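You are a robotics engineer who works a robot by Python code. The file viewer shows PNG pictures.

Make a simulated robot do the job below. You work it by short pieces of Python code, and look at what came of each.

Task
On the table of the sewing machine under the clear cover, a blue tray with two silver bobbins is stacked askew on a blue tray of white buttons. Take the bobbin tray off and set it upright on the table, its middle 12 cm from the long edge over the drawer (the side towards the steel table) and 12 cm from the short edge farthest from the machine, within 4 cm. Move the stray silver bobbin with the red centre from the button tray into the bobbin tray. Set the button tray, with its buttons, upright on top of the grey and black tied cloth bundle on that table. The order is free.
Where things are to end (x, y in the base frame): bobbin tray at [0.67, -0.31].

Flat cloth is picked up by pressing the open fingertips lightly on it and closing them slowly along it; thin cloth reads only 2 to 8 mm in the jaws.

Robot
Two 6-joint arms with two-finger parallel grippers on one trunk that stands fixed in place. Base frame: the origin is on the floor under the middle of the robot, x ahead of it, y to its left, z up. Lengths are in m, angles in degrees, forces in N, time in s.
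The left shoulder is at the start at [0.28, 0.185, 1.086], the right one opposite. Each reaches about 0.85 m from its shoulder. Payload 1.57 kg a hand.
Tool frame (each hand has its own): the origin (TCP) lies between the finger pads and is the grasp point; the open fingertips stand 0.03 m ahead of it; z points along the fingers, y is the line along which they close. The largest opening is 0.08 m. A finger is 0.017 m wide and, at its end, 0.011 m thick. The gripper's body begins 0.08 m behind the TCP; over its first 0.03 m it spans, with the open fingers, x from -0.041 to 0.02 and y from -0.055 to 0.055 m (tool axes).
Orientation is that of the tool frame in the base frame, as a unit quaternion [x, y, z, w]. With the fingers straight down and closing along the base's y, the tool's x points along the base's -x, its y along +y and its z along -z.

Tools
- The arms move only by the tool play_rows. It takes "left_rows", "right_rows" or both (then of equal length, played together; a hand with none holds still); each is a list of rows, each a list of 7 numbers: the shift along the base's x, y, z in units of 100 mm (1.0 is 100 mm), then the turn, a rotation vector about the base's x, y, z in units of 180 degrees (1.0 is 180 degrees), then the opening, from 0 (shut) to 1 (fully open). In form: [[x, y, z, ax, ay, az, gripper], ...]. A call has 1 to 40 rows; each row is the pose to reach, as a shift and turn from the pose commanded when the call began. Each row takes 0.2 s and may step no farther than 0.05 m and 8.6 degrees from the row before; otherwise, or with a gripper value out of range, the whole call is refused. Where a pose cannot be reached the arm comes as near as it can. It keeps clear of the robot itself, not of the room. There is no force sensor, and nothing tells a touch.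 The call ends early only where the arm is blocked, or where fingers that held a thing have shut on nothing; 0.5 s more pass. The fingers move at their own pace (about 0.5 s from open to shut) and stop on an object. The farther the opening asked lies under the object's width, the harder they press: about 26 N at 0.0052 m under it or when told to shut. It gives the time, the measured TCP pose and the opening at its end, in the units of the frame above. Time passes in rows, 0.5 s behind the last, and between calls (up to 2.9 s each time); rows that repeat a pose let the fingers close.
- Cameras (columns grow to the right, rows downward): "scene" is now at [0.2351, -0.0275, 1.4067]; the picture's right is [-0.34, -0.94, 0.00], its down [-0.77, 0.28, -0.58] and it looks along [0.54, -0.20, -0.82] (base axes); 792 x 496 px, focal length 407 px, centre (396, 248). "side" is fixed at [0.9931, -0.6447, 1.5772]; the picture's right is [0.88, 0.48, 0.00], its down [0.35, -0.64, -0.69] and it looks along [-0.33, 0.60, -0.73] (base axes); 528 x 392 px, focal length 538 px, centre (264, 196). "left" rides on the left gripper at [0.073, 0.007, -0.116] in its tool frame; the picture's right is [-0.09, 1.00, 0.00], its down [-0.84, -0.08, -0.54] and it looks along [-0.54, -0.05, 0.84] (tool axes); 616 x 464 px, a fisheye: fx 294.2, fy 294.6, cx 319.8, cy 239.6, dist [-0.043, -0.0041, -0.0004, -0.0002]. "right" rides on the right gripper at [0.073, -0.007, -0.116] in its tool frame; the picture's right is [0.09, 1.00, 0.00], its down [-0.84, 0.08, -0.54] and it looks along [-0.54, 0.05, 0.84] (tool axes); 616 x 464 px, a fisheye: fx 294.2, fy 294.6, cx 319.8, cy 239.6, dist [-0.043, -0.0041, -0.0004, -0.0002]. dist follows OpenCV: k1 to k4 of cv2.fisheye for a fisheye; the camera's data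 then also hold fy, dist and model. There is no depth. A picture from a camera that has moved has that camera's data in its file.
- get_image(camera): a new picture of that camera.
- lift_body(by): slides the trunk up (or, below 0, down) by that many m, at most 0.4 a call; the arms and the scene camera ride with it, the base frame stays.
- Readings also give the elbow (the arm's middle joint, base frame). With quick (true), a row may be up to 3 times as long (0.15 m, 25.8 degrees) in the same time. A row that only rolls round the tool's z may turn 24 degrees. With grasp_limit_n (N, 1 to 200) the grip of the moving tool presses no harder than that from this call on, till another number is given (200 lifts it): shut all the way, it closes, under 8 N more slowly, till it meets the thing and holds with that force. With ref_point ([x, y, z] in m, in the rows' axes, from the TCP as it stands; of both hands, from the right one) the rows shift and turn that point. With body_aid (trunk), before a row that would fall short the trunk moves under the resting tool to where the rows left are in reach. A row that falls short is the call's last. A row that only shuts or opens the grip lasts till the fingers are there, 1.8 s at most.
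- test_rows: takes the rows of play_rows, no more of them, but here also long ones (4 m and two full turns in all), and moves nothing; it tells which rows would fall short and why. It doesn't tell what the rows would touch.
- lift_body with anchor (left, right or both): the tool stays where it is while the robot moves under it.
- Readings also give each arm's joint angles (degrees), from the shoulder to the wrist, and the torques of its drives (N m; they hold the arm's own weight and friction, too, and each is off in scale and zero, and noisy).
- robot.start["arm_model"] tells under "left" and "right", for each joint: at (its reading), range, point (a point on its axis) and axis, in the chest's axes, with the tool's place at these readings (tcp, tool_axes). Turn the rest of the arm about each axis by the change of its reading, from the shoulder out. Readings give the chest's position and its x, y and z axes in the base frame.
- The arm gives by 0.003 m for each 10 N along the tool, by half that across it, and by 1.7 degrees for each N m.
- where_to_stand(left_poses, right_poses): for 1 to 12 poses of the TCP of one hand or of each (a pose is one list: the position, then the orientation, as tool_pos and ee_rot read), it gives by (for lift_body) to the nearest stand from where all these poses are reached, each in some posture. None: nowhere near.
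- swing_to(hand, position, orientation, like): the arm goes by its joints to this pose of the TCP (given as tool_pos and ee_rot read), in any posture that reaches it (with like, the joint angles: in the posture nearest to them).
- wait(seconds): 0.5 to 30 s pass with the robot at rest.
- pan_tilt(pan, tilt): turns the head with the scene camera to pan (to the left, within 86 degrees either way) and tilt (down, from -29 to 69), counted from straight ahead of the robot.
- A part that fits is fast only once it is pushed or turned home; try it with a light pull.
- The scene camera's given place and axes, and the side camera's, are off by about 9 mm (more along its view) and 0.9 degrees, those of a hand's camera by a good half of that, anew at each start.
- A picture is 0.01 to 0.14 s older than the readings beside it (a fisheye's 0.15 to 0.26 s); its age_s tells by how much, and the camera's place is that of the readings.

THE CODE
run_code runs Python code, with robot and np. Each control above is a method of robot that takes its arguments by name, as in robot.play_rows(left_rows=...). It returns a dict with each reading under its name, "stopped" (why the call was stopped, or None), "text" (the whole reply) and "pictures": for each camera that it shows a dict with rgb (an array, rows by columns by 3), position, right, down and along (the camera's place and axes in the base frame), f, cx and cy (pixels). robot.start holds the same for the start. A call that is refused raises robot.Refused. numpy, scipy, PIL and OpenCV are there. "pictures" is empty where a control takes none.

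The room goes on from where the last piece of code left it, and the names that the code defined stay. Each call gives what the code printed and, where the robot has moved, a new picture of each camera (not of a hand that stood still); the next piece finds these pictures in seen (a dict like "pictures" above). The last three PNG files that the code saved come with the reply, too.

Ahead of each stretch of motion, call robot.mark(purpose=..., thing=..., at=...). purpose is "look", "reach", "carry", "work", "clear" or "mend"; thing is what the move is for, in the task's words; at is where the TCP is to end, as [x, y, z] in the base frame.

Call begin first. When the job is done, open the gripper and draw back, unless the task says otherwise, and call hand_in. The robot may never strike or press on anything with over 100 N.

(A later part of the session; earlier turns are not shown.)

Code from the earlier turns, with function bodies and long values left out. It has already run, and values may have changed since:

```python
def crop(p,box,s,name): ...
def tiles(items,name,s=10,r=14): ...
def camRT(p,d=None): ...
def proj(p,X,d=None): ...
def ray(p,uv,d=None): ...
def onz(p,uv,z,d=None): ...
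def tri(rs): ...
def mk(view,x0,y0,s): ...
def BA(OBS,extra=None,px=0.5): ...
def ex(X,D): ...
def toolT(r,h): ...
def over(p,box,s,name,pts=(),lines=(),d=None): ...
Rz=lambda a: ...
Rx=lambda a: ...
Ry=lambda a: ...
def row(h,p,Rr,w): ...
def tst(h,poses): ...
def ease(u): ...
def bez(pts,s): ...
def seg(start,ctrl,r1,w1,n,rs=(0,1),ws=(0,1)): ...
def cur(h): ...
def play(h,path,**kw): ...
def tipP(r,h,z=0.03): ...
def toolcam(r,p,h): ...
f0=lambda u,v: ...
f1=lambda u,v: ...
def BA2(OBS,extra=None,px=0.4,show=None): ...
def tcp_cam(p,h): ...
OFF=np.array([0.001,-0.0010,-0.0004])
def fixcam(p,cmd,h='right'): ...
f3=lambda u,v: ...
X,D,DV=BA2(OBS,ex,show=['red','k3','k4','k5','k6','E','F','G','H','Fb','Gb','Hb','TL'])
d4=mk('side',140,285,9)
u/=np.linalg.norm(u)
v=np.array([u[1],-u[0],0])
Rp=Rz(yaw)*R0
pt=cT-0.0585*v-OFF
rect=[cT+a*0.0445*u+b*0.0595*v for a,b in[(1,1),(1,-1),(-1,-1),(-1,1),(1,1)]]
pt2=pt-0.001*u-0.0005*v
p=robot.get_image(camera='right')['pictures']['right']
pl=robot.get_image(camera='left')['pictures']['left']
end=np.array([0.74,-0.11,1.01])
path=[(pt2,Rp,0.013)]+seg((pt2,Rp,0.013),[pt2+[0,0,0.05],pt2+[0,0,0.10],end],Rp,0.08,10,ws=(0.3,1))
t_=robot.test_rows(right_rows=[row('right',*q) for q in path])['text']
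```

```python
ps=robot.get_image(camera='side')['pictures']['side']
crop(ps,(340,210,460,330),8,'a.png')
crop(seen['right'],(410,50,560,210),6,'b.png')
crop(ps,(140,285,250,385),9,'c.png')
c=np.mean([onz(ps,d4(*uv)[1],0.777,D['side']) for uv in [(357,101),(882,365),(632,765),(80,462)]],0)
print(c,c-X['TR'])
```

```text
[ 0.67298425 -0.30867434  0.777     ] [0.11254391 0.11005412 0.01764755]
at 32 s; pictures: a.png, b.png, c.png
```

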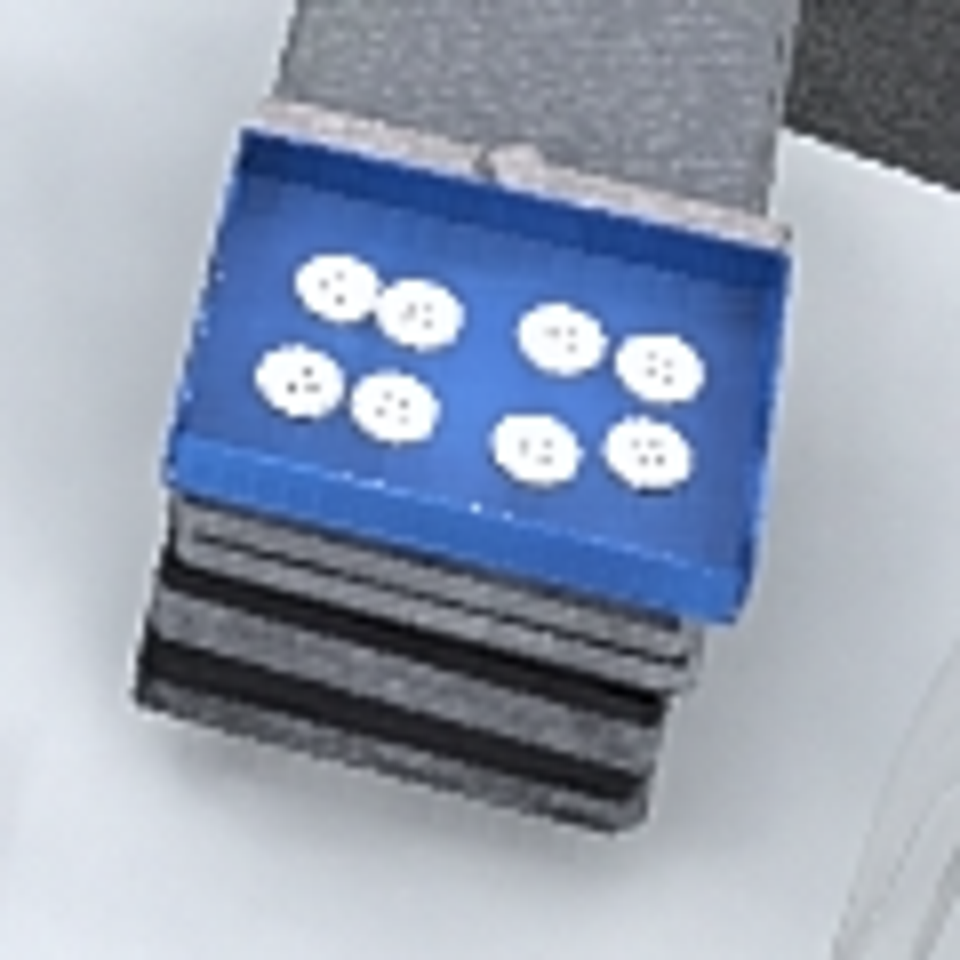

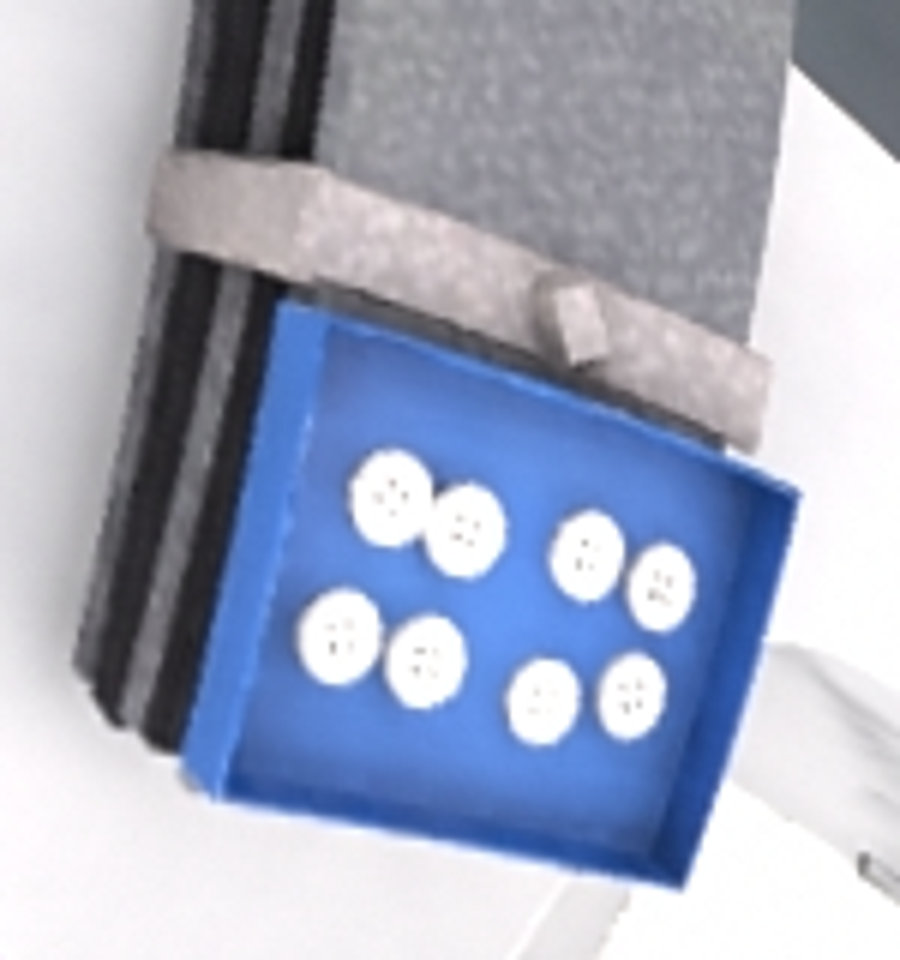

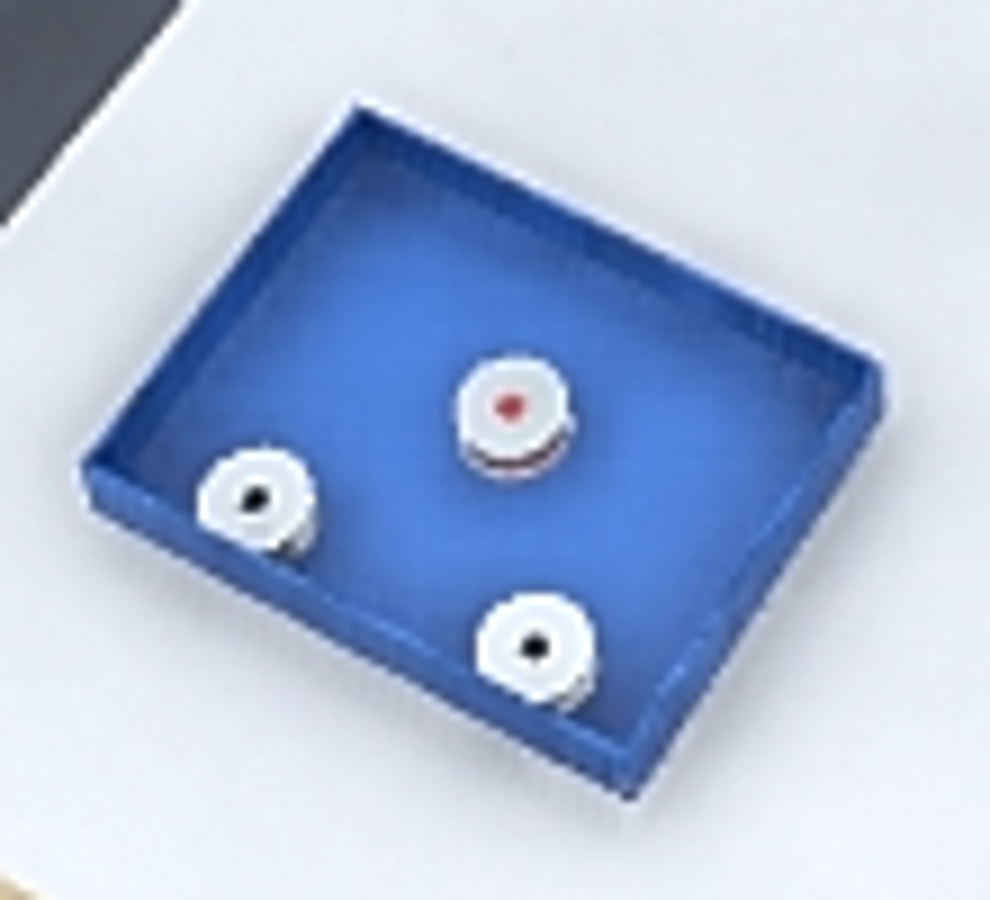

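Request:
hand_in()

```text
Handed in.
```

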